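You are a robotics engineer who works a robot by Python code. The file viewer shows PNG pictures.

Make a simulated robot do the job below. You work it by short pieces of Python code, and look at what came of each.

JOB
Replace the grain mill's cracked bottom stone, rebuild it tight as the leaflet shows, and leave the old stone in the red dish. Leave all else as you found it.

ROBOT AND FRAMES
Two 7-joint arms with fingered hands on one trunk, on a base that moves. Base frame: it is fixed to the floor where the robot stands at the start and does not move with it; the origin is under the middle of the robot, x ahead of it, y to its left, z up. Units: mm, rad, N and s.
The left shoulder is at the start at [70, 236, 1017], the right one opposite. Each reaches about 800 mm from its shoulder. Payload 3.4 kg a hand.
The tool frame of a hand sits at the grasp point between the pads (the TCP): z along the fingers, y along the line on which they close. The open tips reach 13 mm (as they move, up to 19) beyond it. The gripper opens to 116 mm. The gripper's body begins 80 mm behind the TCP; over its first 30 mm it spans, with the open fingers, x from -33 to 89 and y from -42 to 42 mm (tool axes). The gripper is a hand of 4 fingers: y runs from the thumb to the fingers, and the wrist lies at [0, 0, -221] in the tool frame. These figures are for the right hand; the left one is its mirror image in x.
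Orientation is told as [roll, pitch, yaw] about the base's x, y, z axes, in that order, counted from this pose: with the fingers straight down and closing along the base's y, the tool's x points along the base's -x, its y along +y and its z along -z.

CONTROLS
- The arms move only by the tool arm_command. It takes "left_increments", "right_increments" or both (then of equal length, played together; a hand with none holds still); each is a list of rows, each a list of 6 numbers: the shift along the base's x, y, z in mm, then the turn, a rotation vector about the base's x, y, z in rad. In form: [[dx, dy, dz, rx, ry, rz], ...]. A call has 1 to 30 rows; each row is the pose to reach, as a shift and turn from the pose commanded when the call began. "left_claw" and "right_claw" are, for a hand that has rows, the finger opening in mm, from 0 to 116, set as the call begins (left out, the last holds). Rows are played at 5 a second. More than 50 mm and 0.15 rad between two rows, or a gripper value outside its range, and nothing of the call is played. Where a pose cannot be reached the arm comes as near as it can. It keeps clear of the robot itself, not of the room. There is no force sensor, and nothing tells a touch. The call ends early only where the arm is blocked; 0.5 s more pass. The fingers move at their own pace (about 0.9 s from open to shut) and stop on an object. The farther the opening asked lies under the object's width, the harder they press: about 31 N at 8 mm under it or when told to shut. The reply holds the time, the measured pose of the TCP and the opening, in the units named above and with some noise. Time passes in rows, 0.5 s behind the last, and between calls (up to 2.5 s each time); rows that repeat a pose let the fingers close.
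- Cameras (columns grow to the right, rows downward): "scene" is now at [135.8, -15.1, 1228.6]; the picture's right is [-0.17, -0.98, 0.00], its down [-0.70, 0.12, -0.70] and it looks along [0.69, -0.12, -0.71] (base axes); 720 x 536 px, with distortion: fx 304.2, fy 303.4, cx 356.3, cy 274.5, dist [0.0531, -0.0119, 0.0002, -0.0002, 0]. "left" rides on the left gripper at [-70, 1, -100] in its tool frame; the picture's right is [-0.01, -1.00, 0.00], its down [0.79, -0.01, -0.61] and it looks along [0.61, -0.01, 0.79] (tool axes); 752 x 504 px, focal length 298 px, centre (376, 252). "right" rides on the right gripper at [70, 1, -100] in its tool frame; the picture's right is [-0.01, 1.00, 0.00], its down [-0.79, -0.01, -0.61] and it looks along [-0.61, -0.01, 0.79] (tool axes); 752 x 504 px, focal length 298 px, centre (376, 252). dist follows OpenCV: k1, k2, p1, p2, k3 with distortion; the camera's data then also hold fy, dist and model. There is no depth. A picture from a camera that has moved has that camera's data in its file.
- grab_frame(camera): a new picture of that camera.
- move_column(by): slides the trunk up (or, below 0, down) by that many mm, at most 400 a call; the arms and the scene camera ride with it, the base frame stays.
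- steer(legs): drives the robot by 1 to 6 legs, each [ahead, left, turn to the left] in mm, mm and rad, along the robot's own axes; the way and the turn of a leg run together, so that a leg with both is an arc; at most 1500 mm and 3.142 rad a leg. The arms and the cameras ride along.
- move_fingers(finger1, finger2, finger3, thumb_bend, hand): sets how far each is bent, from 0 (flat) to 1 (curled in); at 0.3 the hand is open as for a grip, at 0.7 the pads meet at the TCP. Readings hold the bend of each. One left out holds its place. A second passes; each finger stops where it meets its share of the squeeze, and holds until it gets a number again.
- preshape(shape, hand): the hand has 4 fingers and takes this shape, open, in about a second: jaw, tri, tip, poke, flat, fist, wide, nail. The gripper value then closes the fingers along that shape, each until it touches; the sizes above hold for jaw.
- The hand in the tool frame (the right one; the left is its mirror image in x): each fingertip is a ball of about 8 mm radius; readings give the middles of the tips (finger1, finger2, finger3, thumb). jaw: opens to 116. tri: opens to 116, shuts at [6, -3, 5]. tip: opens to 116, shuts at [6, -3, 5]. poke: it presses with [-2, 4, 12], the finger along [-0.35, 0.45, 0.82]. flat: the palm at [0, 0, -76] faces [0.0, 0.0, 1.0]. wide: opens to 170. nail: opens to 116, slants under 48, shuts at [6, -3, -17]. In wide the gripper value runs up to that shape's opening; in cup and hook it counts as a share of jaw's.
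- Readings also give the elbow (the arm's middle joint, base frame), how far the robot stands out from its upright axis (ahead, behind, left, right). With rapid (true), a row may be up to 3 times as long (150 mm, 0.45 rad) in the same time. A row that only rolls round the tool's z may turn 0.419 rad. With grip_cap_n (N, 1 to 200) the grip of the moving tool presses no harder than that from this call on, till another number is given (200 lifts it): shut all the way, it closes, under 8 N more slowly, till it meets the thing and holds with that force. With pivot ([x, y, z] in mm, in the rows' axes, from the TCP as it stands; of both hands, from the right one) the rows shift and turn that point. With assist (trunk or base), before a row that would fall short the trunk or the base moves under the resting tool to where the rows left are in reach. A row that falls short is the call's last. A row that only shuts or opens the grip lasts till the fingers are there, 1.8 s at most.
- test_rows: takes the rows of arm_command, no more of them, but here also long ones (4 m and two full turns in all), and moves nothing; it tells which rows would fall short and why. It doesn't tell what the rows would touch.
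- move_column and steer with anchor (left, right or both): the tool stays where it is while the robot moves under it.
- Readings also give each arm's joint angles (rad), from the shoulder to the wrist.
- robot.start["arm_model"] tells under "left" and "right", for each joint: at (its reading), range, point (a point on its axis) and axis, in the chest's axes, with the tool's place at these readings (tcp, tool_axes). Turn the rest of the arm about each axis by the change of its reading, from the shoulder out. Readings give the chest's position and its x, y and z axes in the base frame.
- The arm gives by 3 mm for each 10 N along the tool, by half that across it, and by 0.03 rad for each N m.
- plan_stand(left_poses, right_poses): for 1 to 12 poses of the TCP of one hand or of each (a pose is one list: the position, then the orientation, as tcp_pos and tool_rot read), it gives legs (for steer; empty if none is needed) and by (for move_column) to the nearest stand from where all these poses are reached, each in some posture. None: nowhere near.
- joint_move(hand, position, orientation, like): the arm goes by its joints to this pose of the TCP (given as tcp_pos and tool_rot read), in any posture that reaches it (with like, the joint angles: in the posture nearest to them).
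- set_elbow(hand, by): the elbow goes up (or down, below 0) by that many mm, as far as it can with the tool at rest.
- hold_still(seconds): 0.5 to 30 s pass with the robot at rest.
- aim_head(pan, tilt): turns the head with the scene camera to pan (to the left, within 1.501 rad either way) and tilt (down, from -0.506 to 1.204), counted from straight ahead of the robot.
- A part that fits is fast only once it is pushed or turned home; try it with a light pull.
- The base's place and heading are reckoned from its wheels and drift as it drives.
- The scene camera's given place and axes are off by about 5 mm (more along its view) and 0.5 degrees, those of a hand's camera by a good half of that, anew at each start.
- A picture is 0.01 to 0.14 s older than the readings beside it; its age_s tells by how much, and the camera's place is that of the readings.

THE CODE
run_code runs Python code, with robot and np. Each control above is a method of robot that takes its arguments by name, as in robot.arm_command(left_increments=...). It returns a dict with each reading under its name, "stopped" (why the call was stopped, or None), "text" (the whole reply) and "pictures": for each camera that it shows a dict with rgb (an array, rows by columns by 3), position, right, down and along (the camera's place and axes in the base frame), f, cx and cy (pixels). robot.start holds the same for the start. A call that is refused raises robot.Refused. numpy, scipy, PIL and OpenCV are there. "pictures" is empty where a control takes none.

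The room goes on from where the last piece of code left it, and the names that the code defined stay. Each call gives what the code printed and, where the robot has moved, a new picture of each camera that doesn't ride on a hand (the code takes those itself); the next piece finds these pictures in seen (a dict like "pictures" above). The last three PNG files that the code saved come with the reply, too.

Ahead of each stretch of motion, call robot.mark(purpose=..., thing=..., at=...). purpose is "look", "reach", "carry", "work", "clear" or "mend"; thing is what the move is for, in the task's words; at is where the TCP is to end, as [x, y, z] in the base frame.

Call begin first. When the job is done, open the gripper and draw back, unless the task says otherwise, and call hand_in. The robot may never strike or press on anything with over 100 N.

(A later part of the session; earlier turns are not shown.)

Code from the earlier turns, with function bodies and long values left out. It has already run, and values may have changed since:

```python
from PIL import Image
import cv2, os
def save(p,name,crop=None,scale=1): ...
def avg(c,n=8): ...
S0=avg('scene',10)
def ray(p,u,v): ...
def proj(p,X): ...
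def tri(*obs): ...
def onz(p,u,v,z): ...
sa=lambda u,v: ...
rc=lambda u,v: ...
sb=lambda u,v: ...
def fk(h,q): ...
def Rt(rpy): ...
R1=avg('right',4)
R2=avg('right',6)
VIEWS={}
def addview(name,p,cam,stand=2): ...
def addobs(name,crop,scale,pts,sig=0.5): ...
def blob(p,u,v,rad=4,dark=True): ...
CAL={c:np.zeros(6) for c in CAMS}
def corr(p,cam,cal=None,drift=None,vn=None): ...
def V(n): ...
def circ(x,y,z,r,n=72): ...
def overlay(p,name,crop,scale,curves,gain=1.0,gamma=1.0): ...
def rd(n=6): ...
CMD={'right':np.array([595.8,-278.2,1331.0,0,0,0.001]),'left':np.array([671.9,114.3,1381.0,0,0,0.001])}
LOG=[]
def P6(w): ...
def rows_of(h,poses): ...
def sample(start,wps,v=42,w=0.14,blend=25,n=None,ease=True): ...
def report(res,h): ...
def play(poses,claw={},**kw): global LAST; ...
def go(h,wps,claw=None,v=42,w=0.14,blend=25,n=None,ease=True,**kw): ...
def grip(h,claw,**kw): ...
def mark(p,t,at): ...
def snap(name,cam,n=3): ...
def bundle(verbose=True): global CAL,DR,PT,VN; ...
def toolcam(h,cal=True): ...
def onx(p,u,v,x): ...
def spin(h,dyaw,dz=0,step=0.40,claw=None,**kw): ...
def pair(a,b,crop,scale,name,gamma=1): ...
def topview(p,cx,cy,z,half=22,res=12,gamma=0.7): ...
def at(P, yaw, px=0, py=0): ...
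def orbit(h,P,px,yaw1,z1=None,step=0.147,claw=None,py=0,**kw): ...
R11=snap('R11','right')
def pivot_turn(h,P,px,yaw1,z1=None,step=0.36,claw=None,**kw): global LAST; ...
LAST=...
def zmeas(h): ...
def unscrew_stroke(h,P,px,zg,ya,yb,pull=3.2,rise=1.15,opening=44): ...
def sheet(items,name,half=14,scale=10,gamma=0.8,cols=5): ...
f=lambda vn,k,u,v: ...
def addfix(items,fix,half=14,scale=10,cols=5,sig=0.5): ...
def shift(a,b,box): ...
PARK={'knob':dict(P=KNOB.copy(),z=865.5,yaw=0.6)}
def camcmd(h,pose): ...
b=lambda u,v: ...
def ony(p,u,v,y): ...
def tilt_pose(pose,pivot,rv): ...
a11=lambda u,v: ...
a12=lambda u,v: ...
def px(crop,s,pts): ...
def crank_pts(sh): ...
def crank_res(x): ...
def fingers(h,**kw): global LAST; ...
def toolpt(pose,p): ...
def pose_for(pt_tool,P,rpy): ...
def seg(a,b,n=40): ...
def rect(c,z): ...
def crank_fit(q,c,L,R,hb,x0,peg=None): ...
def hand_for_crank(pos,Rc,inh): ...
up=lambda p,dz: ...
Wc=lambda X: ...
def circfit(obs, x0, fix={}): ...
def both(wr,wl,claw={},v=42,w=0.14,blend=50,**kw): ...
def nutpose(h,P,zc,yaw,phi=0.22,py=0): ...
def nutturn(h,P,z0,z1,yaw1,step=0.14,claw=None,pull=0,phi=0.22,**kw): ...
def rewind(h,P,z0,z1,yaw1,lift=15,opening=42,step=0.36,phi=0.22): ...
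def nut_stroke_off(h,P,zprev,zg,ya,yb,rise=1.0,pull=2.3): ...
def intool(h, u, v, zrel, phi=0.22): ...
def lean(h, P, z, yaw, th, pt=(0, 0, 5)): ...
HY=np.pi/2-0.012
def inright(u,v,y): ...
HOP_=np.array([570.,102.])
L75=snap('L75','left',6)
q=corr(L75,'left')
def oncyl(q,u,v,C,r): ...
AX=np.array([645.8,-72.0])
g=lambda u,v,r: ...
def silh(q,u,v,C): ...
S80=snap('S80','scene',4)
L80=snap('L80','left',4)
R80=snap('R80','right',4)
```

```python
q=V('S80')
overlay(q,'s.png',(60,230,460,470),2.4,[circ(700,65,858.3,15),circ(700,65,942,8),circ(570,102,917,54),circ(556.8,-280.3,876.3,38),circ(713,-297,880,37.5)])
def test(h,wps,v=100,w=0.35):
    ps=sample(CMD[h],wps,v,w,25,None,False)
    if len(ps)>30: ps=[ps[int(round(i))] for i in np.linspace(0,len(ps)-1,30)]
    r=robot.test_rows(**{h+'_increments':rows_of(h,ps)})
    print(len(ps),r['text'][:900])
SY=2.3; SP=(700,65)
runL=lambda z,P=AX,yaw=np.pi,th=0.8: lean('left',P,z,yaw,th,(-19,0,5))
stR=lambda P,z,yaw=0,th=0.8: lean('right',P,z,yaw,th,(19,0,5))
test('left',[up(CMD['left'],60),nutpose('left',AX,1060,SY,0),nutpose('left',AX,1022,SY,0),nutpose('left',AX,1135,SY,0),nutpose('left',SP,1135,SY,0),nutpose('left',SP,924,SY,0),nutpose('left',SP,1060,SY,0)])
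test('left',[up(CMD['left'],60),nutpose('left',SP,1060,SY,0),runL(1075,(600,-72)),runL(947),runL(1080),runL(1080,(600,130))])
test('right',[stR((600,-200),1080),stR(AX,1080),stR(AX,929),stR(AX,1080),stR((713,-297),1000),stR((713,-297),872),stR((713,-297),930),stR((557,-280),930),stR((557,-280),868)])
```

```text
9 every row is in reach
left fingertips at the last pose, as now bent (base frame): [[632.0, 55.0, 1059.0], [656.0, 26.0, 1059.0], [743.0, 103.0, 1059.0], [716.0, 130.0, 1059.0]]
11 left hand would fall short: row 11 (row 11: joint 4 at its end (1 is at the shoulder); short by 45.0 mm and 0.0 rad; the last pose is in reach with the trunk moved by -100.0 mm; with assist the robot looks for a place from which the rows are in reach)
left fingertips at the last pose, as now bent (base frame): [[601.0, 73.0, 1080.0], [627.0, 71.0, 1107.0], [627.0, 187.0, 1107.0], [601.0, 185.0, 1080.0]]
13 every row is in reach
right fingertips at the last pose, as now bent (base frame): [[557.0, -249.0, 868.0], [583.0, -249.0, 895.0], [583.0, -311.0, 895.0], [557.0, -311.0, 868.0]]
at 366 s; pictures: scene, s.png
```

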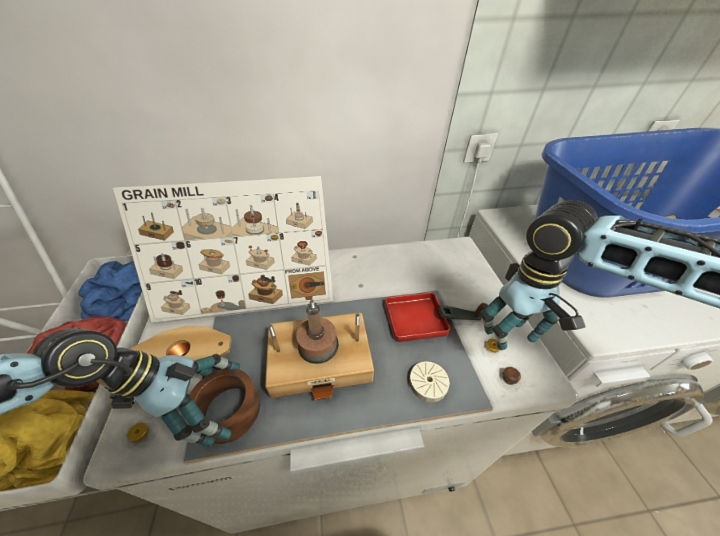

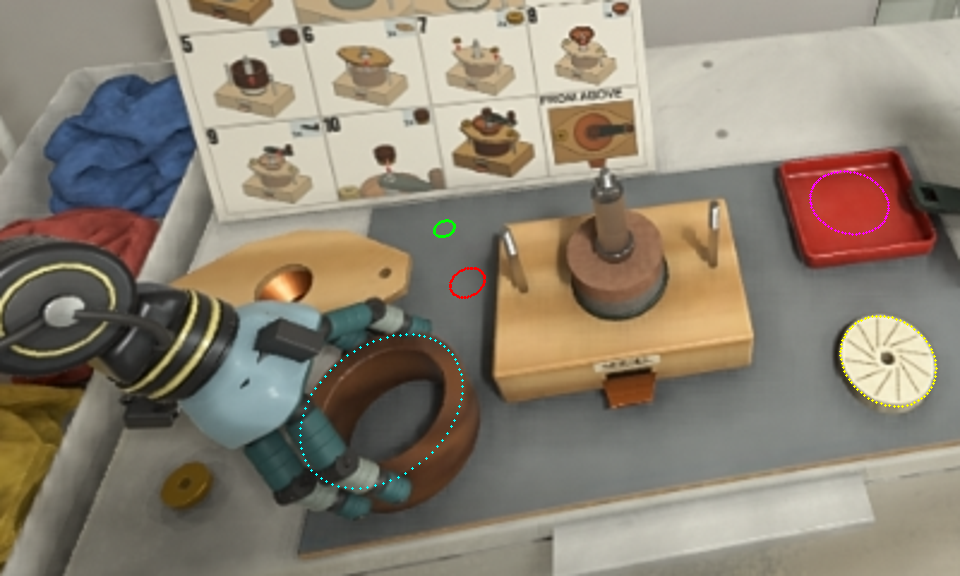

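```python
p=lean('left',HOP_,901.2,HY,0.55)
mark('clear','housing',up(p,55))
play({'left':[p,p,p]},{'left':116})
PARK['housing']=dict(P=np.array(HOP_),z=901.2,yaw=HY)
L81=snap('L81','left',3)
go('left',[up(p,55)],ease=False,v=30)
hv=nutpose('left',AX,1062,SY,0)
mark('reach','sleeve',nutpose('left',AX,1022,SY,0))
mid=P6(lean('left',(585,75),1030,1.75,0.4))
go('left',[mid,hv],claw=46,blend=60)
L82=snap('L82','left',4)
q=V('L82')
overlay(q,'l.png',(226,100,526,400),3,[circ(*AX,1052.5,3.3),circ(*AX,1030,11.3),circ(*AX,967,15),circ(*AX,956,37.5)],gamma=0.75)
save(L81,'l2.png')
```

```text
left t=367.4 cmd=[570.  104.6 905.5] yaw=1.559 err=[ 1.6 -0.2  1.6] rerr=[-0.002  0.003 -0.001] w=116.3 q7=0.536 stop=None
left t=368.3 cmd=[570.  104.6 960.5] yaw=1.559 err=[0.9 0.9 1.4] rerr=[ 0.002 -0.     0.   ] w=115.0 q7=0.604 stop=None
left t=371.3 cmd=[ 633.1  -57.8 1066.5] yaw=2.300 err=[ 1.3 -1.2 -0.1] rerr=[ 0.003 -0.002 -0.001] w=45.0 q7=1.944 stop=None
at 371 s; pictures: scene, l.png, l2.png
```

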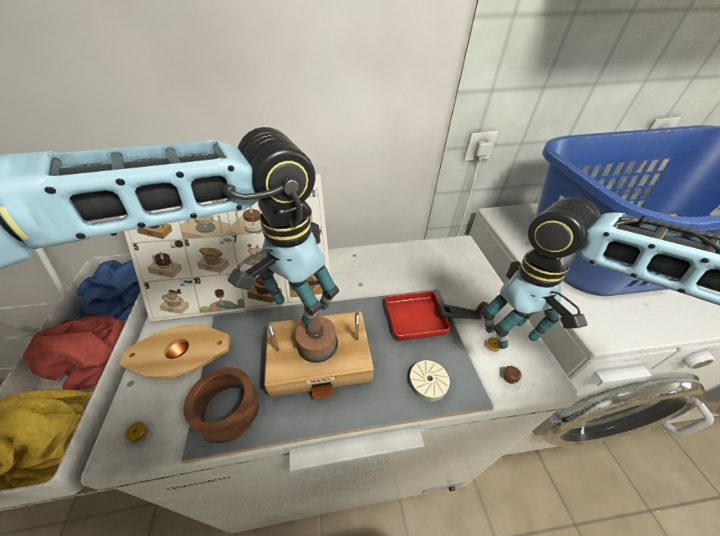

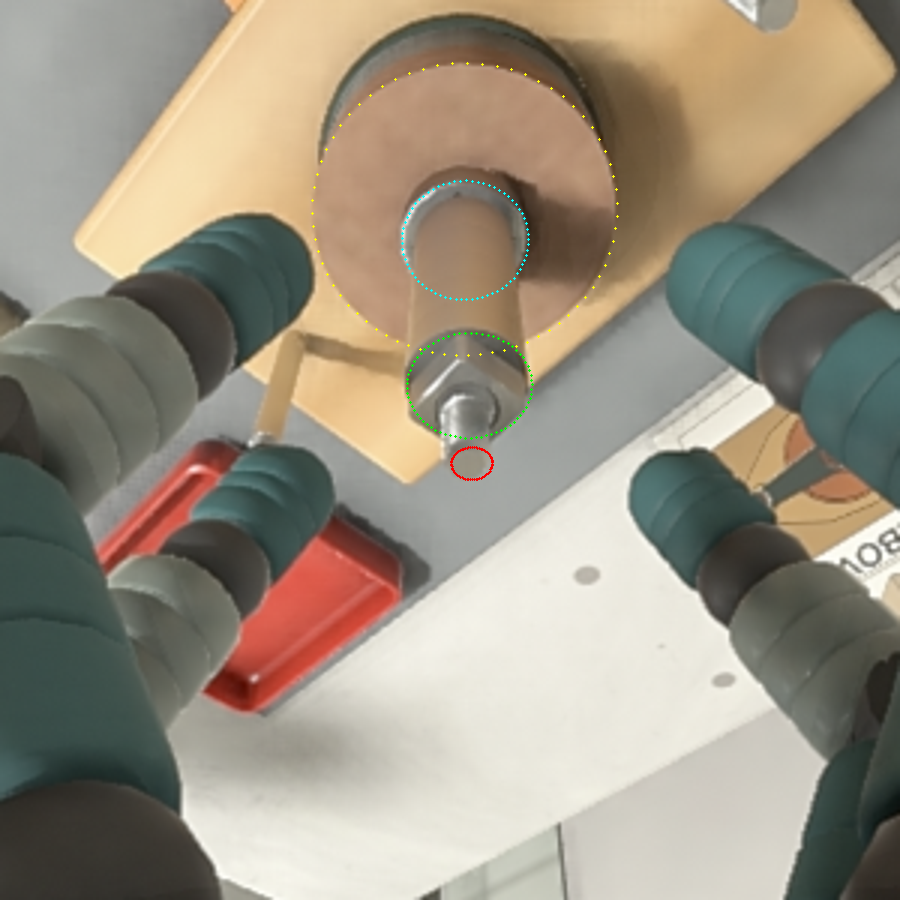

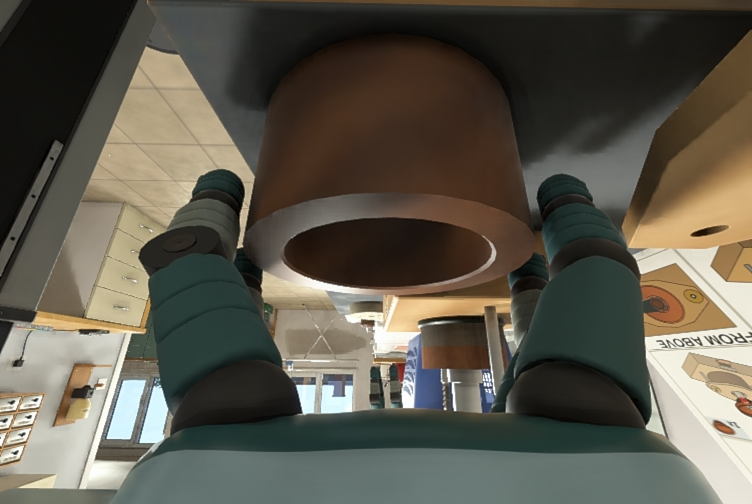

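```python
T=toolcam('left')
tips=np.array(LAST['left_fingertips']); print(tips)
def ballring(c,cam,r=8):
    d=c-cam['position']; D=np.linalg.norm(d); d/=D; a=np.cross(d,[0,1,0]); a/=np.linalg.norm(a); b=np.cross(d,a)
    t=np.linspace(0,2*np.pi,50); return c+r*(np.outer(np.cos(t),a)+np.outer(np.sin(t),b))
T2=dict(T,rgb=L82['rgb'])
overlay(T2,'l.png',(266,150,506,310),4,[ballring(t,T) for t in tips],gamma=0.75)
print(proj(T,[[19,0,5],[-19,0,5]]))
print(CAL)
```

```text
[[-18.5  31.1   5.8]
 [ 18.5  31.7   5.5]
 [ 18.8 -31.    6. ]
 [-18.  -30.6   4.7]]
[[386.7392 266.358 ]
 [389.9647 191.4645]]
{'scene': array([-4.2378,  1.2617, 12.1652, -0.0056,  0.0063, -0.0039]), 'left': array([-4.7648,  0.2636, -1.3366, -0.001 , -0.0007, -0.0023]), 'right': array([-0.9071, -0.1513,  2.3687, -0.002 ,  0.0016,  0.002 ])}
at 371 s; pictures: l.png
```

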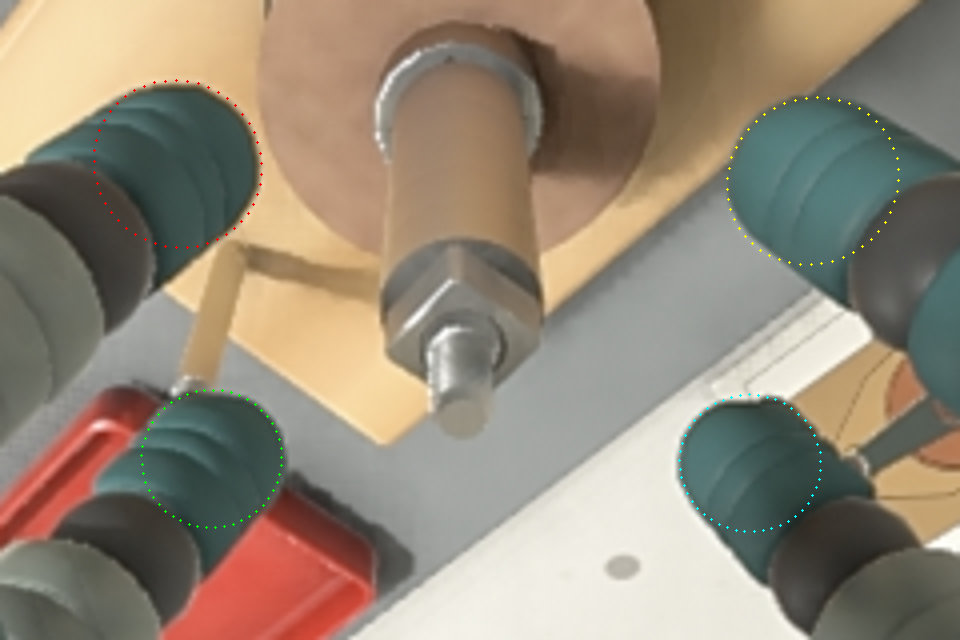

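```python
qc_=camcmd('left',CMD['left']); qm=V('L82')
c=(266,150,506,310)
for nm,(u,v),z in [('spindle top',px(c,4,[(461,412)])[0],1052.5),('sleeve top',px(c,4,[(463,312)])[0],1030),('foot',px(c,4,[(459,122)])[0],967)]:
    print(nm,onz(qc_,u,v,z),onz(qm,u,v,z))
print(VIEWS['L82'][0]['position'], qm['position'], qc_['position'])
for i in range(3):
    r=robot.grab_frame(camera='left'); print(r['left_tcp_pos'],r['left_tool_rot'],CMD['left'])
```

```text
spindle top [ 643.   -72.9 1052.5] [ 644.4  -72.  1052.5]
sleeve top [ 643.4  -72.6 1030. ] [ 644.9  -71.7 1030. ]
foot [643.5 -72.7 967. ] [645.3 -71.9 967. ]
[ 587.7   -6.1 1165.3] [ 583.7657   -8.8594 1166.5109] [ 581.8288   -9.0631 1167.7231]
Traceback (most recent call last):
  File "code96", line 7, in <module>
    r=robot.grab_frame(camera='left'); print(r['left_tcp_pos'],r['left_tool_rot'],CMD['left'])
                                             ~^^^^^^^^^^^^^^^^
KeyError: 'left_tcp_pos'
at 371 s; pictures: none, as the robot has not moved
```

```python
SA=np.array([643.9,-72.5])
g=nutpose('left',SA,1021,SY,0)
mark('reach','sleeve',g)
go('left',[g],v=25)
L83=snap('L83','left',3)
grip('left',12)
print(LAST['left_fingertips'])
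L84=snap('L84','left',4)
pair(L83,L84,(286,130,486,370),2.5,'l.png',0.75)
```

```text
left t=372.6 cmd=[ 631.2  -58.3 1025.5] yaw=2.300 err=[0.6 1.1 0.2] rerr=[ 0.004 -0.    -0.001] w=45.0 q7=1.965 stop=None
left t=377.8 cmd=[ 631.2  -58.3 1025.5] yaw=2.300 err=[0.7 1.2 0.1] rerr=[ 0.004 -0.    -0.001] w=16.5 q7=1.965 stop=None
[[-18.8, 2.6, -1.4], [19.6, 16.0, 4.0], [19.7, -16.4, 4.1], [-17.4, -7.7, 1.5]]
at 378 s; pictures: scene, l.png
```

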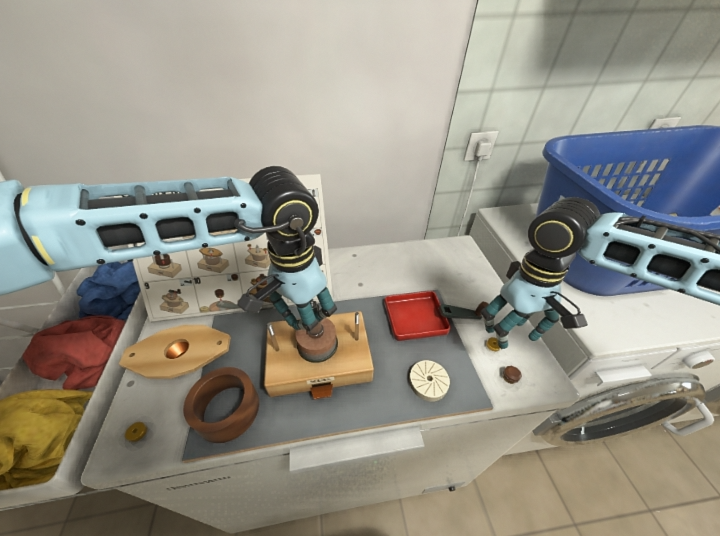

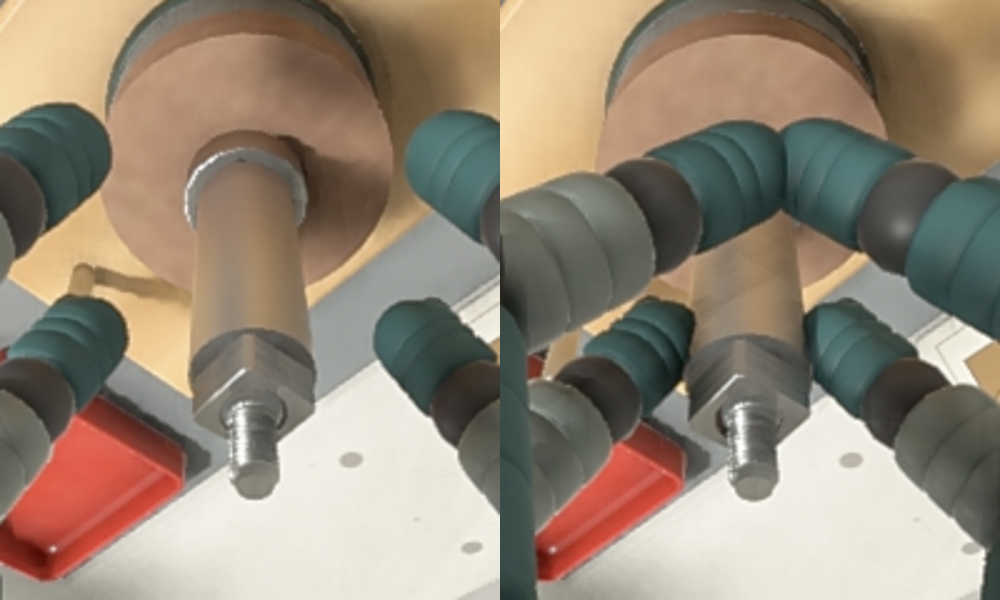

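```python
mark('carry','sleeve',nutpose('left',SP,924,SY,0))
go('left',[nutpose('left',SA,1134,SY,0)],v=30)
L85=snap('L85','left',4); S85=snap('S85','scene',4); R85=snap('R85','right',3)
pair(L84,L85,(286,130,486,370),2.5,'l.png',0.75)
save(S85,'s.png',(250,230,400,410),5)
print(LAST['left_fingertips'])
```

```text
left t=379.7 cmd=[ 631.2  -58.3 1138.5] yaw=2.300 err=[0.7 0.9 0. ] rerr=[ 0.004 -0.    -0.001] w=16.5 q7=1.918 stop=None
[[-18.8, 2.6, -1.4], [19.6, 16.0, 4.0], [19.7, -16.4, 4.1], [-17.4, -7.7, 1.5]]
at 380 s; pictures: scene, l.png, s.png
```

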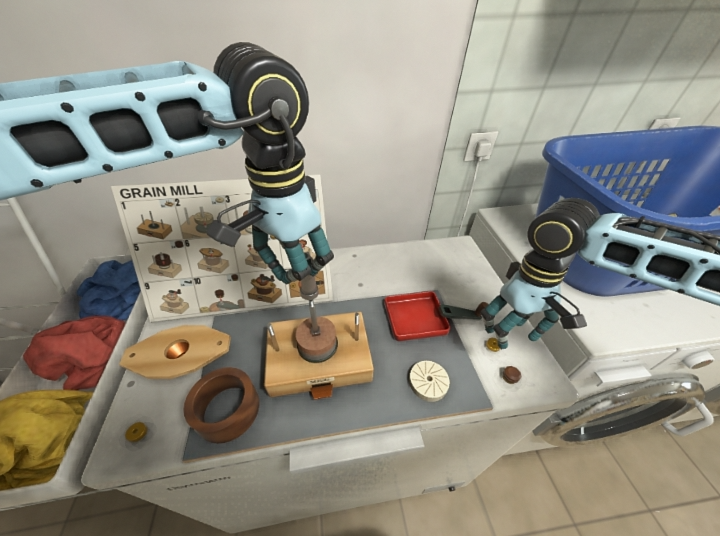

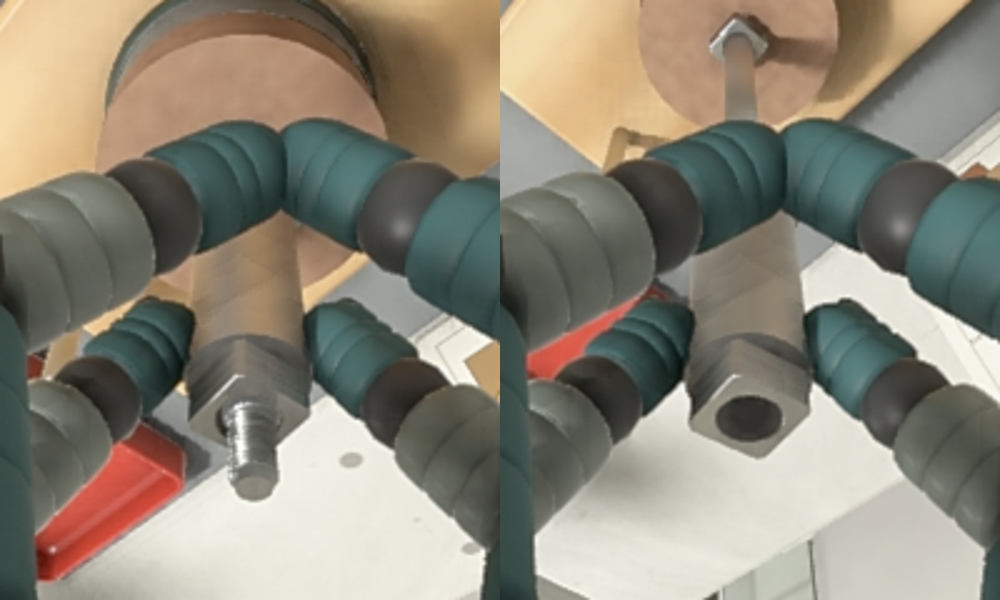

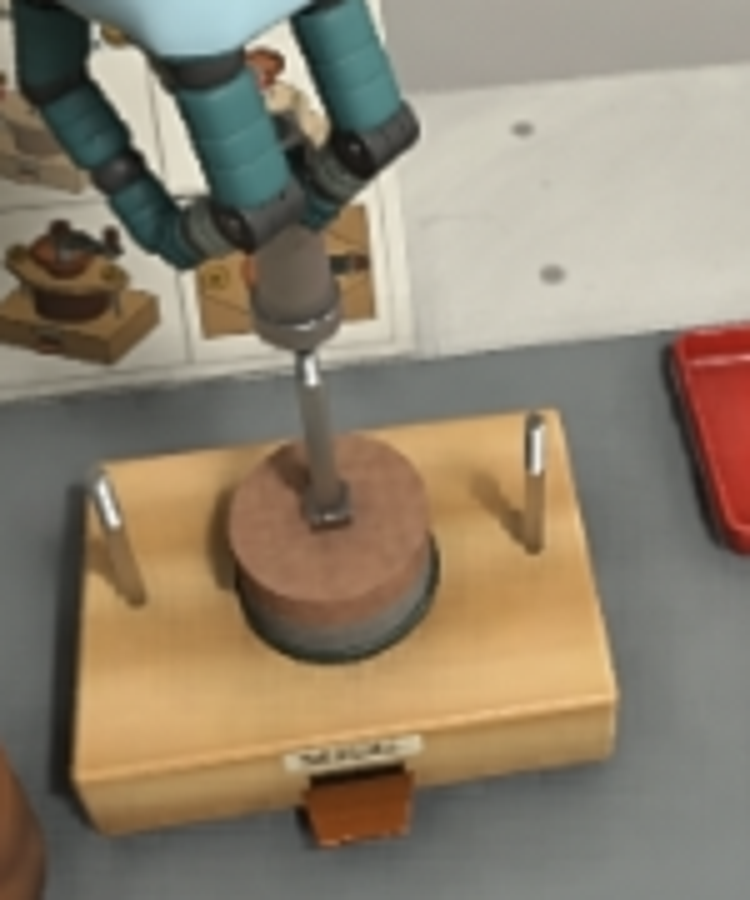

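```python
mark('carry','sleeve',nutpose('left',SP,924,SY,0))
go('left',[nutpose('left',SP,1110,SY,0),nutpose('left',SP,928,SY,0)],blend=60)
L86=snap('L86','left',3)
go('left',[nutpose('left',SP,923,SY,0)],v=2.5,ease=False)
L87=snap('L87','left',3); S87=snap('S87','scene',3)
pair(L86,L87,(286,130,486,370),2.5,'l.png',0.75)
print(shift(L85,L86,(360,262,412,315)),shift(L86,L87,(360,262,412,315)))
print(LAST['left_fingertips'])
save(S87,'s.png',(170,260,320,420),5)
```

```text
left t=382.7 cmd=[687.3  79.2 932.5] yaw=2.300 err=[-0.8 -0.3  0.4] rerr=[ 0.003  0.001 -0.001] w=16.5 q7=1.635 stop=None
left t=383.7 cmd=[687.3  79.2 927.5] yaw=2.300 err=[ 0.1 -1.6  0.3] rerr=[ 0.003  0.001 -0.001] w=16.6 q7=1.634 stop=None
(array([-0.17,  0.01], dtype=float32), 0.848) (array([-0.04,  0.18], dtype=float32), 0.992)
[[-18.8, 2.6, -1.4], [19.6, 16.0, 4.0], [19.1, -15.2, 4.3], [-17.4, -7.7, 1.5]]
at 384 s; pictures: scene, l.png, s.png
```

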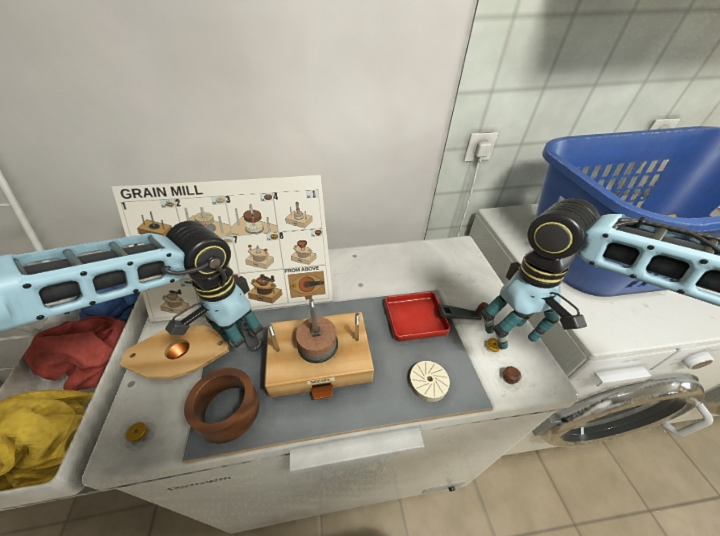

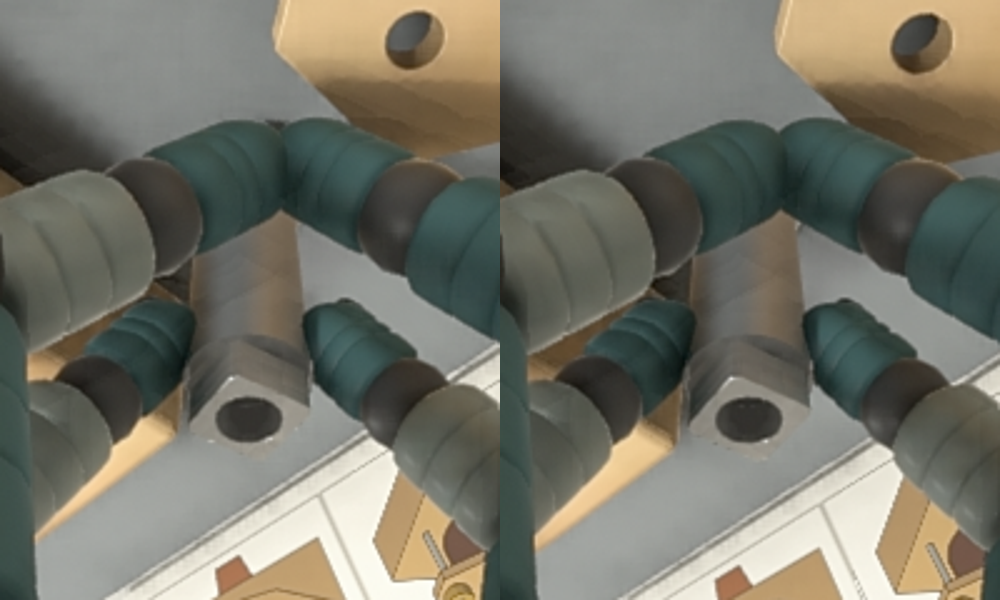

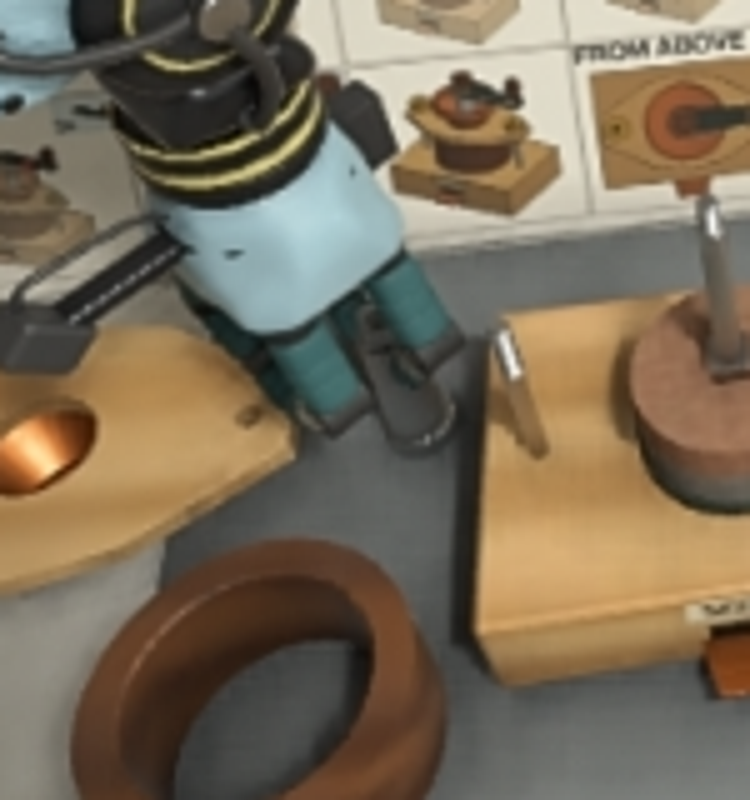

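```python
go('left',[nutpose('left',SP,921.7,SY,0)],v=2.5,ease=False)
L88=snap('L88','left',3); S88=snap('S88','scene',3)
print(shift(L87,L88,(360,262,412,315)),shift(L87,L88,(440,135,480,165)),shift(L86,L87,(440,135,480,165)))
print(shift(S87,S88,(244,338,264,353)),shift(S87,S88,(205,290,245,320)))
print(LAST['left_fingertips'])
```

```text
left t=384.2 cmd=[687.3  79.2 926.2] yaw=2.300 err=[ 0.2 -1.3  1.4] rerr=[ 0.001 -0.    -0.001] w=16.6 q7=1.632 stop=None
(array([0.17, 0.08], dtype=float32), 0.995) (array([-0.82,  0.34], dtype=float32), 0.987) (array([2.81, 1.36], dtype=float32), 0.979)
(array([ 0.21, -0.13], dtype=float32), 0.971) (array([-0.15,  0.01], dtype=float32), 0.999)
[[-18.8, 2.6, -1.4], [19.6, 16.0, 4.0], [19.1, -15.2, 4.3], [-17.4, -7.7, 1.5]]
at 384 s; pictures: scene
```

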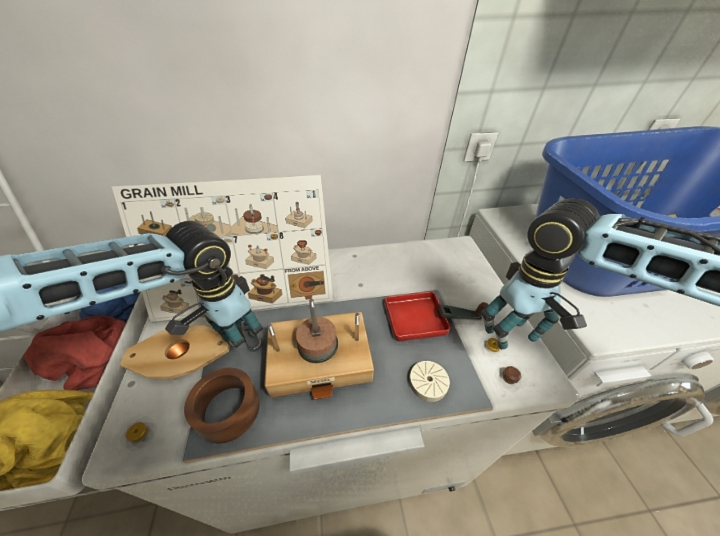

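```python
PARK['sleeve']=dict(P=np.array(SP,float),z=923.0,yaw=SY)
def hand_spheres(h,w,wfar=None):
    s=1 if h=='right' else -1; out=[]
    for x,ww in ((19*s,w),(-19*s,w if wfar is None else wfar)):
        for sy in (1,-1):
            t=ww/2+8; k=max(44,0.25*t+45)
            pts=np.array([[x,30*sy,-80],[x,k*sy,-38],[x,(0.45*k+0.55*t+3)*sy,-13],[x,t*sy,5]])
            for a,b,r0,r1 in zip(pts[:-1],pts[1:],(14,13,10),(13,10,8)):
                for u in np.linspace(0,1,5): out.append([*(a+(b-a)*u),r0+(r1-r0)*u])
    for x in np.linspace(-25,25,5):
        for y in np.linspace(-34,34,6):
            for z in (-84,-100,-116,-132): out.append([x,y,z,8])
    for y in (-14,0,14):
        for z in (-96,-115): out.append([-49*s,y,z,6])
        for x,z in ((66,-96),(82,-108),(74,-120),(55,-125)): out.append([x*s,y,z,9])
    for z in (-160,-190,-221): out.append([0,0,z,46])
    return np.array(out,float)
def clearance(h,poses,w,obst,wfar=None,verbose=True):
    S=hand_spheres(h,w,wfar); best={}
    for i,p in enumerate(poses):
        p=P6(p); X=p[:3]+S[:,:3]@Rt(p[3:]).T
        for nm,o in obst.items():
            if len(o)==4:
                dr=np.hypot(X[:,0]-o[0],X[:,1]-o[1])-o[2]; dz=X[:,2]-o[3]
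            else:
                dx=np.maximum(o[0]-X[:,0],X[:,0]-o[1]); dy=np.maximum(o[2]-X[:,1],X[:,1]-o[3])
                dr=np.where((dx>0)&(dy>0),np.hypot(dx,dy),np.maximum(dx,dy)); dz=X[:,2]-o[4]
            d=np.where((dr>0)&(dz>0),np.hypot(dr,dz),np.maximum(dr,dz))-S[:,3]
            j=d.argmin()
            if nm not in best or d[j]<best[nm][0]: best[nm]=(round(float(d[j]),1),i,S[j,:3].round().tolist())
    if verbose:
        for k,v in best.items(): print('  ',k,v)
    return best
OB=dict(spindle=(*AX,4,1052.5),studL=(647,5.3,3.5,998),studR=(645,-150,3.5,998),base=(577,716,-171,27,914),sleeve=(700,65,12,942),housing=(570,102,54,918),cover=(640,735,103,293,908),mat=(495,795,-385,160,858.3))
p0=nutpose('left',SP,923,SY,0)
RA=np.array([645.0,-72.2])
wps=[nutpose('left',SP,1040,SY,0),lean('left',(600,-30),1050,2.9,0.55,(-19,0,5)),runL(1000,(612,RA[1])),runL(970,(630,RA[1]))]
ps=sample(up(p0,40),wps,v=15,w=0.05,blend=45)
clearance('left',ps,92,OB)
print('final');clearance('left',sample(runL(970,(630,RA[1])),[runL(948,RA)],v=5),92,dict(OB,runner=(*AX,37.5,956)))
print('closed');clearance('left',sample(runL(948,RA),[runL(1080,RA)],v=5),68,OB,wfar=0)
test('left',[up(p0,40)]+wps+[runL(948,RA),runL(1080,RA),runL(1080,(646,20),2.5),runL(1020,(646,110),1.6)])
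```

```text
spindle (10.2, 16, [19.0, 54.0, 5.0])
   studL (7.6, 0, [19.0, 59.0, -26.0])
   studR (9.2, 30, [19.0, 58.0, -8.0])
   base (47.1, 0, [19.0, 54.0, 5.0])
   sleeve (42.0, 0, [19.0, 54.0, 5.0])
   housing (48.6, 0, [-19.0, 54.0, 5.0])
   cover (53.1, 0, [-19.0, -54.0, 5.0])
   mat (102.8, 0, [-19.0, 54.0, 5.0])
final
   spindle (20.3, 7, [49.0, 0.0, -96.0])
   studL (3.5, 7, [19.0, -59.0, -32.0])
   studR (3.7, 7, [19.0, 59.0, -32.0])
   base (26.0, 7, [-19.0, 54.0, 5.0])
   sleeve (74.9, 7, [19.0, -54.0, 5.0])
   housing (77.6, 7, [-19.0, -59.0, -19.0])
   cover (117.7, 7, [-19.0, -59.0, -13.0])
   mat (81.7, 7, [-19.0, 54.0, 5.0])
   runner (8.3, 6, [-19.0, -54.0, 5.0])
closed
   spindle (13.4, 14, [19.0, -18.0, -4.0])
   studL (16.2, 0, [19.0, -47.0, -38.0])
   studR (16.2, 7, [-19.0, 51.0, -13.0])
   base (28.2, 0, [-19.0, 42.0, 5.0])
   sleeve (89.6, 0, [-19.0, -47.0, -4.0])
   housing (82.6, 0, [-19.0, -56.0, -38.0])
   cover (125.9, 0, [-19.0, -51.0, -13.0])
   mat (83.9, 0, [-19.0, 42.0, 5.0])
11 left hand would fall short: row 5 (row 5: joint 5, 7 at its end (1 is at the shoulder); short by 7.0 mm and 0.017 rad; another posture of the arm reaches the last pose; with assist the robot looks for a place from which the rows are in reach)
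left fingertips at the last pose, as now bent (base frame): [[643.0, 114.0, 1024.0], [631.0, 84.0, 1048.0], [662.0, 85.0, 1048.0], [654.0, 112.0, 1024.0]]
at 384 s; pictures: scene
```

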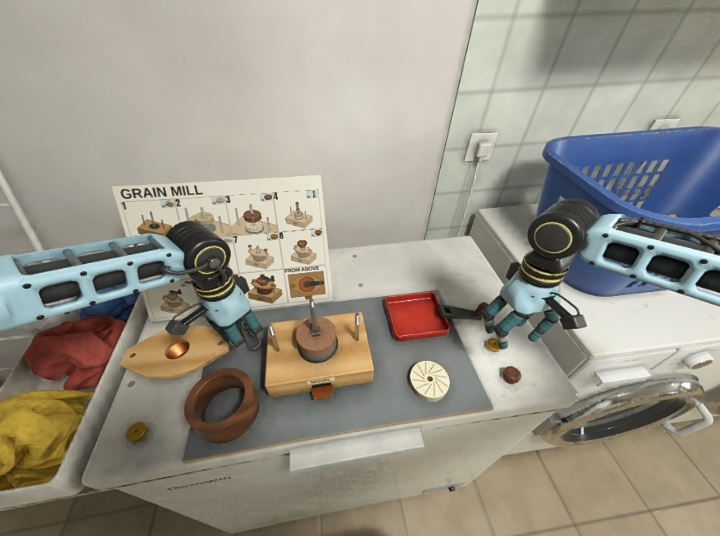

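```python
def sideview(p,h,x,res=5,gamma=0.6):
    T=toolcam(h); ys=np.arange(-85,85,1/res); zs=np.arange(-90,22,1/res)
    Z,Y=np.meshgrid(zs,ys,indexing='ij')
    uv=proj(T,np.stack([np.full(Z.size,x),Y.ravel(),Z.ravel()],1)).astype(np.float32)
    im=cv2.remap(p['rgb'].astype(np.float32),uv[:,0].reshape(Z.shape),uv[:,1].reshape(Z.shape),cv2.INTER_CUBIC)
    im=np.ascontiguousarray(np.clip(255*(np.clip(im,0,255)/255)**gamma,0,255).astype(np.uint8))
    for y in range(-80,81,10):
        c=int((y+85)*res); im[::4,c]=(255,255,0); cv2.putText(im,str(y),(c-10,12),0,0.4,(255,0,0),1)
    for z in range(-80,21,10):
        r=int((z+90)*res); im[r,::4]=(255,255,0); cv2.putText(im,str(z),(0,r),0,0.4,(255,0,0),1)
    return im
Image.fromarray(np.vstack([sideview(L81,'left',-19),sideview(L82,'left',-19)])).save('l.png')
for i,(c,r) in enumerate(LOG):
    w=r['left_gripper_width']
    if 75<w<100: print(i,r['clock'],w,r['left_bend'])
```

```text
44 150.7 81.6 [0.43, 0.42, 0.42, 0.43]
45 153.0 79.1 [0.43, 0.42, 0.43, 0.44]
46 157.5 78.9 [0.43, 0.43, 0.43, 0.44]
47 158.8 78.8 [0.43, 0.42, 0.43, 0.44]
48 159.4 78.8 [0.43, 0.43, 0.43, 0.44]
at 384 s; pictures: l.png
```

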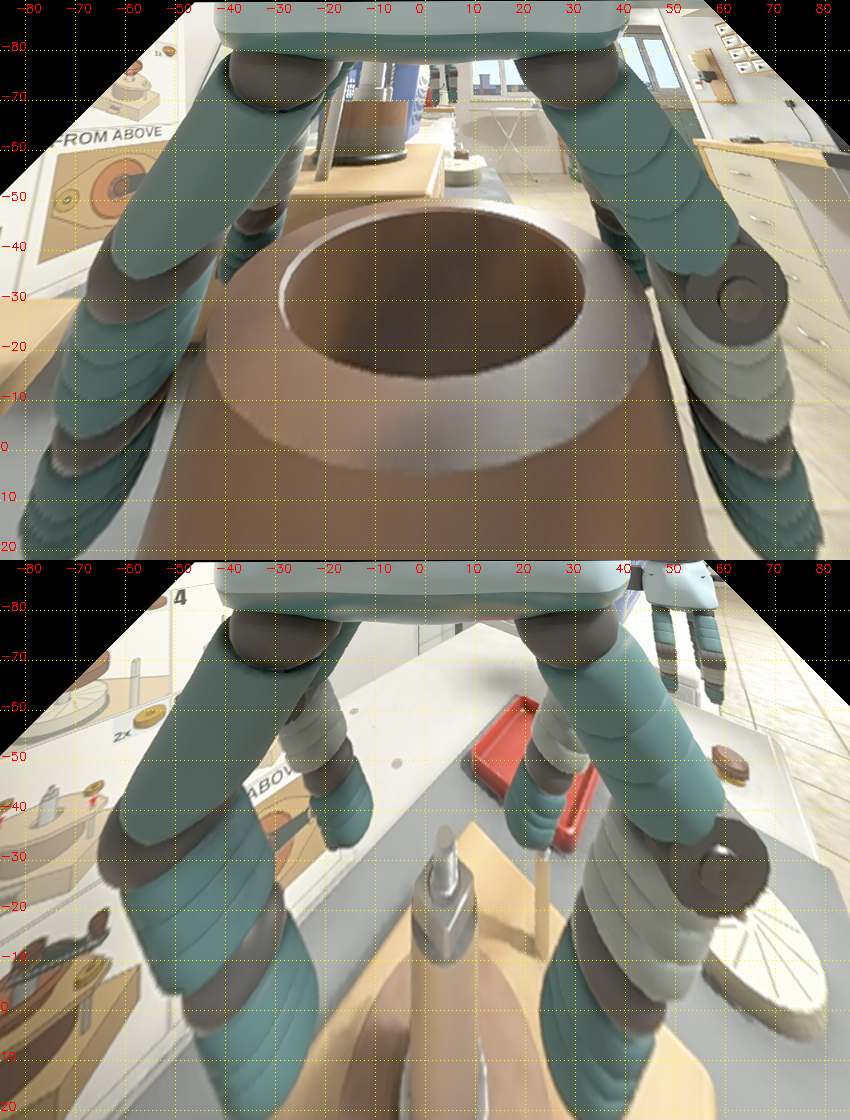

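```python
def hand_spheres(h,w,wfar=None):
    s=1 if h=='right' else -1; out=[]
    for x,ww in ((19*s,w),(-19*s,w if wfar is None else wfar)):
        for sy in (1,-1):
            t=ww/2+8; k=46+ww*0.055
            pts=np.array([[x,27*sy,-80],[x,k*sy,-42],[x,(0.4*k+0.6*t+1)*sy,-16],[x,t*sy,5]])
            for a,b,r0,r1 in zip(pts[:-1],pts[1:],(11,10,9),(10,9,8)):
                for u in np.linspace(0,1,6): out.append([*(a+(b-a)*u),r0+(r1-r0)*u])
    for x in np.linspace(-25,25,5):
        for y in np.linspace(-34,34,7):
            for z in (-84,-100,-116,-132): out.append([x,y,z,8])
    for y in (-14,-7,0,7,14):
        for z in (-96,-115): out.append([-49*s,y,z,6])
        for x,z in ((66,-96),(82,-108),(74,-120),(55,-125)): out.append([x*s,y,z,9])
    for z in (-160,-190,-221): out.append([0,0,z,46])
    return np.array(out,float)
def test(h,wps,v=100,w=0.35):
    ps=sample(CMD[h],wps,v,w,25,None,False)
    if len(ps)>30: ps=[ps[int(round(i))] for i in np.linspace(0,len(ps)-1,30)]
    r=robot.test_rows(**{h+'_increments':rows_of(h,ps)})
    print(len(ps),r['text'].split('\n')[0][:400])
for yaw in (3.14,3.0,2.85,2.7):
  for th in (0.8,0.72):
    print('yaw',yaw,'th',th)
    d=np.array([np.cos(yaw),np.sin(yaw)])
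    f=lambda z,b=0: runL(z,RA+d*b,yaw,th)
    wps=[nutpose('left',SP,1040,SY,0),lean('left',(605,-30),1050,yaw-0.2,0.5,(-19,0,5)),f(1000,25),f(970,12),f(948)]
    b=clearance('left',sample(f(1000,25),wps[3:],v=5),92,OB,verbose=False); print('  ',{k:b[k][0] for k in ('spindle','studL','studR')})
    test('left',[up(p0,40)]+wps+[f(1080),runL(1080,(646,20),2.3,th),runL(1020,(646,110),1.6,th)],v=45,w=0.14)
```

```text
yaw 3.14 th 0.8
   {'spindle': 20.3, 'studL': 11.7, 'studR': 12.3}
26 left hand would fall short: row 12 (row 12: joint 5, 7 at its end (1 is at the shoulder); short by 22.0 mm and 0.017 rad; another posture of the arm reaches the last pose; with assist the robot looks for a place from which the rows are in reach)
yaw 3.14 th 0.72
   {'spindle': 14.4, 'studL': 12.1, 'studR': 12.3}
25 every row is in reach
yaw 3.0 th 0.8
   {'spindle': 20.3, 'studL': 11.0, 'studR': 10.7}
24 every row is in reach
yaw 3.0 th 0.72
   {'spindle': 14.4, 'studL': 10.9, 'studR': 10.7}
23 every row is in reach
yaw 2.85 th 0.8
   {'spindle': 20.3, 'studL': 8.5, 'studR': 8.8}
22 every row is in reach
yaw 2.85 th 0.72
   {'spindle': 14.3, 'studL': 8.5, 'studR': 8.6}
22 every row is in reach
yaw 2.7 th 0.8
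   {'spindle': 20.2, 'studL': 4.6, 'studR': 6.2}
21 every row is in reach
yaw 2.7 th 0.72
   {'spindle': 14.2, 'studL': 4.6, 'studR': 5.5}
20 every row is in reach
at 384 s; pictures: scene
```

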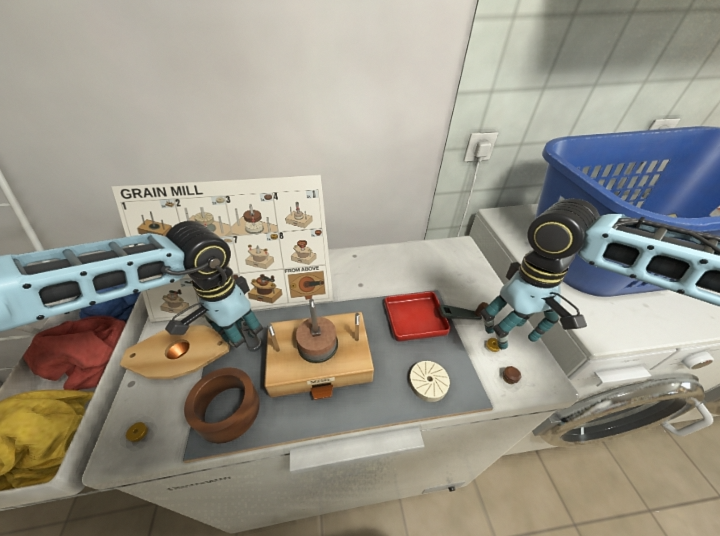

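```python
RY,RT=2.9,0.75
d=np.array([np.cos(RY),np.sin(RY)])
fR=lambda z,b=0,P=None: runL(z,(RA if P is None else np.array(P))+d*b,RY,RT)
wps=[nutpose('left',SP,1045,SY,0),lean('left',(605,-35),1050,RY-0.15,0.5,(-19,0,5)),fR(1000,20),fR(972,8)]
clearance('left',sample(up(p0,45),wps,v=10,w=0.04,blend=45),90,OB)
mark('clear','sleeve',up(p0,45))
play({'left':[p0,p0]},{'left':40})
L89=snap('L89','left',3)
print(shift(L87,L89,(360,262,412,315)))
go('left',[up(p0,45)],v=25,ease=False)
mark('reach','runner stone',fR(948))
go('left',wps,claw=90,blend=45)
L90=snap('L90','left',4); S90=snap('S90','scene',3)
overlay(V('L90'),'l.png',(226,60,526,360),3,[circ(*AX,1052.5,3.3),circ(*RA,956,37.5),circ(*RA,938,37.5),circ(*RA,919.5,37.5)],gamma=0.75)
pair(L87,L89,(286,130,486,370),2.5,'l2.png',0.75)
print(LAST['left_joint angles'])
```

```text
spindle (10.3, 18, [19.0, 53.0, 5.0])
   studL (9.9, 30, [-19.0, -53.0, 5.0])
   studR (11.1, 34, [19.0, 53.0, 5.0])
   base (50.0, 0, [19.0, 53.0, 5.0])
   sleeve (42.8, 0, [19.0, 53.0, 5.0])
   housing (51.3, 0, [-19.0, 53.0, 5.0])
   cover (55.9, 0, [-19.0, -53.0, 5.0])
   mat (105.6, 0, [-19.0, 53.0, 5.0])
left t=385.1 cmd=[687.3  79.2 927.5] yaw=2.300 err=[-0.  -2.4 -0.4] rerr=[ 0.001 -0.    -0.001] w=41.0 q7=1.632 stop=None
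(array([ 0.17, -1.58], dtype=float32), 0.931)
left t=386.2 cmd=[687.3  79.2 972.5] yaw=2.300 err=[-0.  -1.5  1.1] rerr=[ 0.003 -0.002 -0.001] w=40.9 q7=1.635 stop=None
left t=389.0 cmd=[647.4 -72.8 988.6] yaw=2.900 err=[-0.9  0.6 -0.7] rerr=[ 0.001  0.001 -0.001] w=89.9 q7=3.014 stop=None
[1.309, 0.503, -1.618, 2.105, -2.602, 1.41, 3.014]
at 389 s; pictures: scene, l.png, l2.png
```

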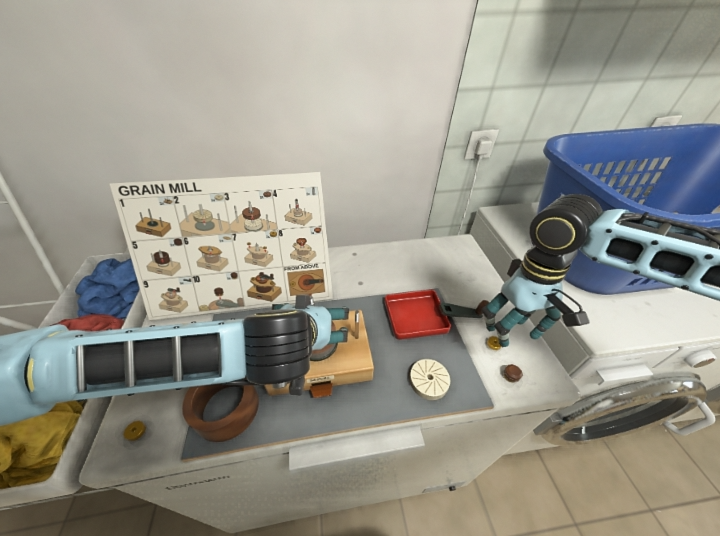

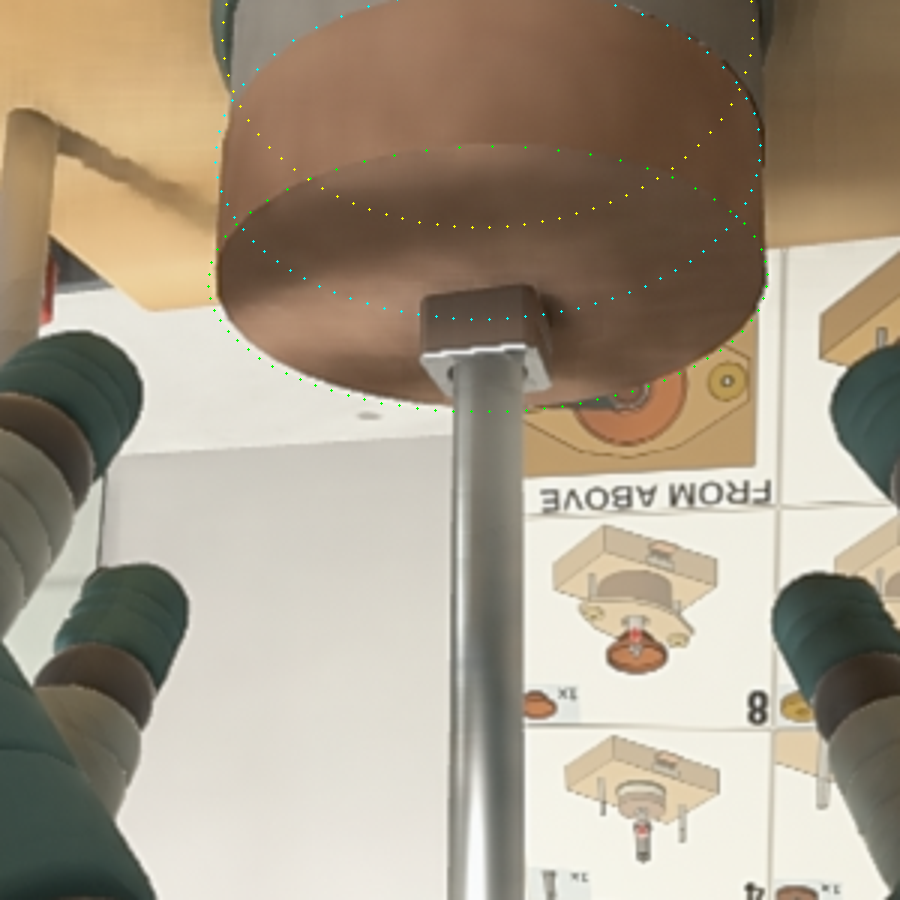

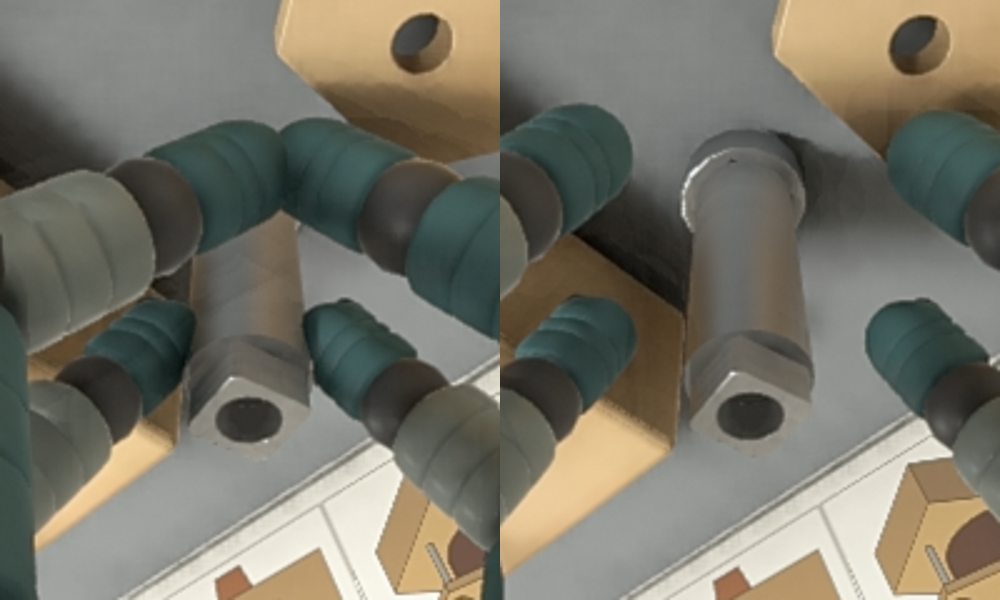

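```python
def edgepts(p,cam,C,z,r,angs,span=5,chan=None):
    # find strongest edge along the image normal of the projected circle
    from scipy.ndimage import map_coordinates,gaussian_filter
    im=np.stack([gaussian_filter(p['rgb'][:,:,k].astype(float),0.7) for k in range(3)],2)
    out=[]
    for a in angs:
        f=lambda a:proj(cam,[C[0]+r*np.cos(a),C[1]+r*np.sin(a),z])[0]
        u=f(a); t=f(a+0.01)-f(a-0.01); n=np.array([-t[1],t[0]])/np.linalg.norm(t)
        s=np.arange(-span,span+.01,0.1); pts=u+np.outer(s,n)
        pr=np.stack([map_coordinates(im[:,:,k],[pts[:,1],pts[:,0]],order=3) for k in range(3)],1)
        g=np.linalg.norm(np.gradient(pr,axis=0),axis=1); j=g.argmax()
        if 2<j<len(s)-3: out.append(pts[j])
    return np.array(out)
qc_=camcmd('left',CMD['left'])
e90=edgepts(L90,V('L90'),RA,956,37.2,np.linspace(0,2*np.pi,48,endpoint=False),3)
e83=edgepts(L83,V('L83'),RA,956,37.2,np.linspace(0,2*np.pi,48,endpoint=False),3)
def robust(obs,x0,fix={}):
    for it in range(4):
        f,mx=circfit(obs,x0,fix); new=[]
        for q,uv in obs:
            d=[]
            for u,v in uv:
                o,dd=ray(q,u,v); t=(f[2]-o[2])/dd[2]; P=o+dd*t; d.append(abs(np.hypot(*(P[:2]-f[:2]))-f[3]))
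            d=np.array(d); new.append((q,uv[d<max(0.35,np.percentile(d,80))]))
        obs=new; x0=f
    return f,mx,[len(o[1]) for o in obs]
print('both',robust([(V('L90'),e90),(V('L83'),e83)],[645,-72,956,37.5]))
for r in (36.5,37,37.5):
    print(r,'cmd',robust([(qc_,e90)],[645,-72,956,r],{'r':r}),'meas',robust([(V('L90'),e90)],[645,-72,956,r],{'r':r}))
```

```text
both (array([644.21, -71.64, 955.91,  36.85]), np.float64(0.57), [30, 23])
36.5 cmd (array([642.67, -72.08, 957.93,  36.5 ]), np.float64(0.5), [34]) meas (array([643.27, -71.36, 956.32,  36.5 ]), np.float64(0.6), [34])
37 cmd (array([644.23, -72.39, 957.16,  37.  ]), np.float64(0.5), [34]) meas (array([644.83, -71.67, 955.54,  37.  ]), np.float64(0.6), [34])
37.5 cmd (array([645.78, -72.7 , 956.38,  37.5 ]), np.float64(0.5), [34]) meas (array([646.39, -71.98, 954.76,  37.5 ]), np.float64(0.6), [34])
at 389 s; pictures: none, as the robot has not moved
```

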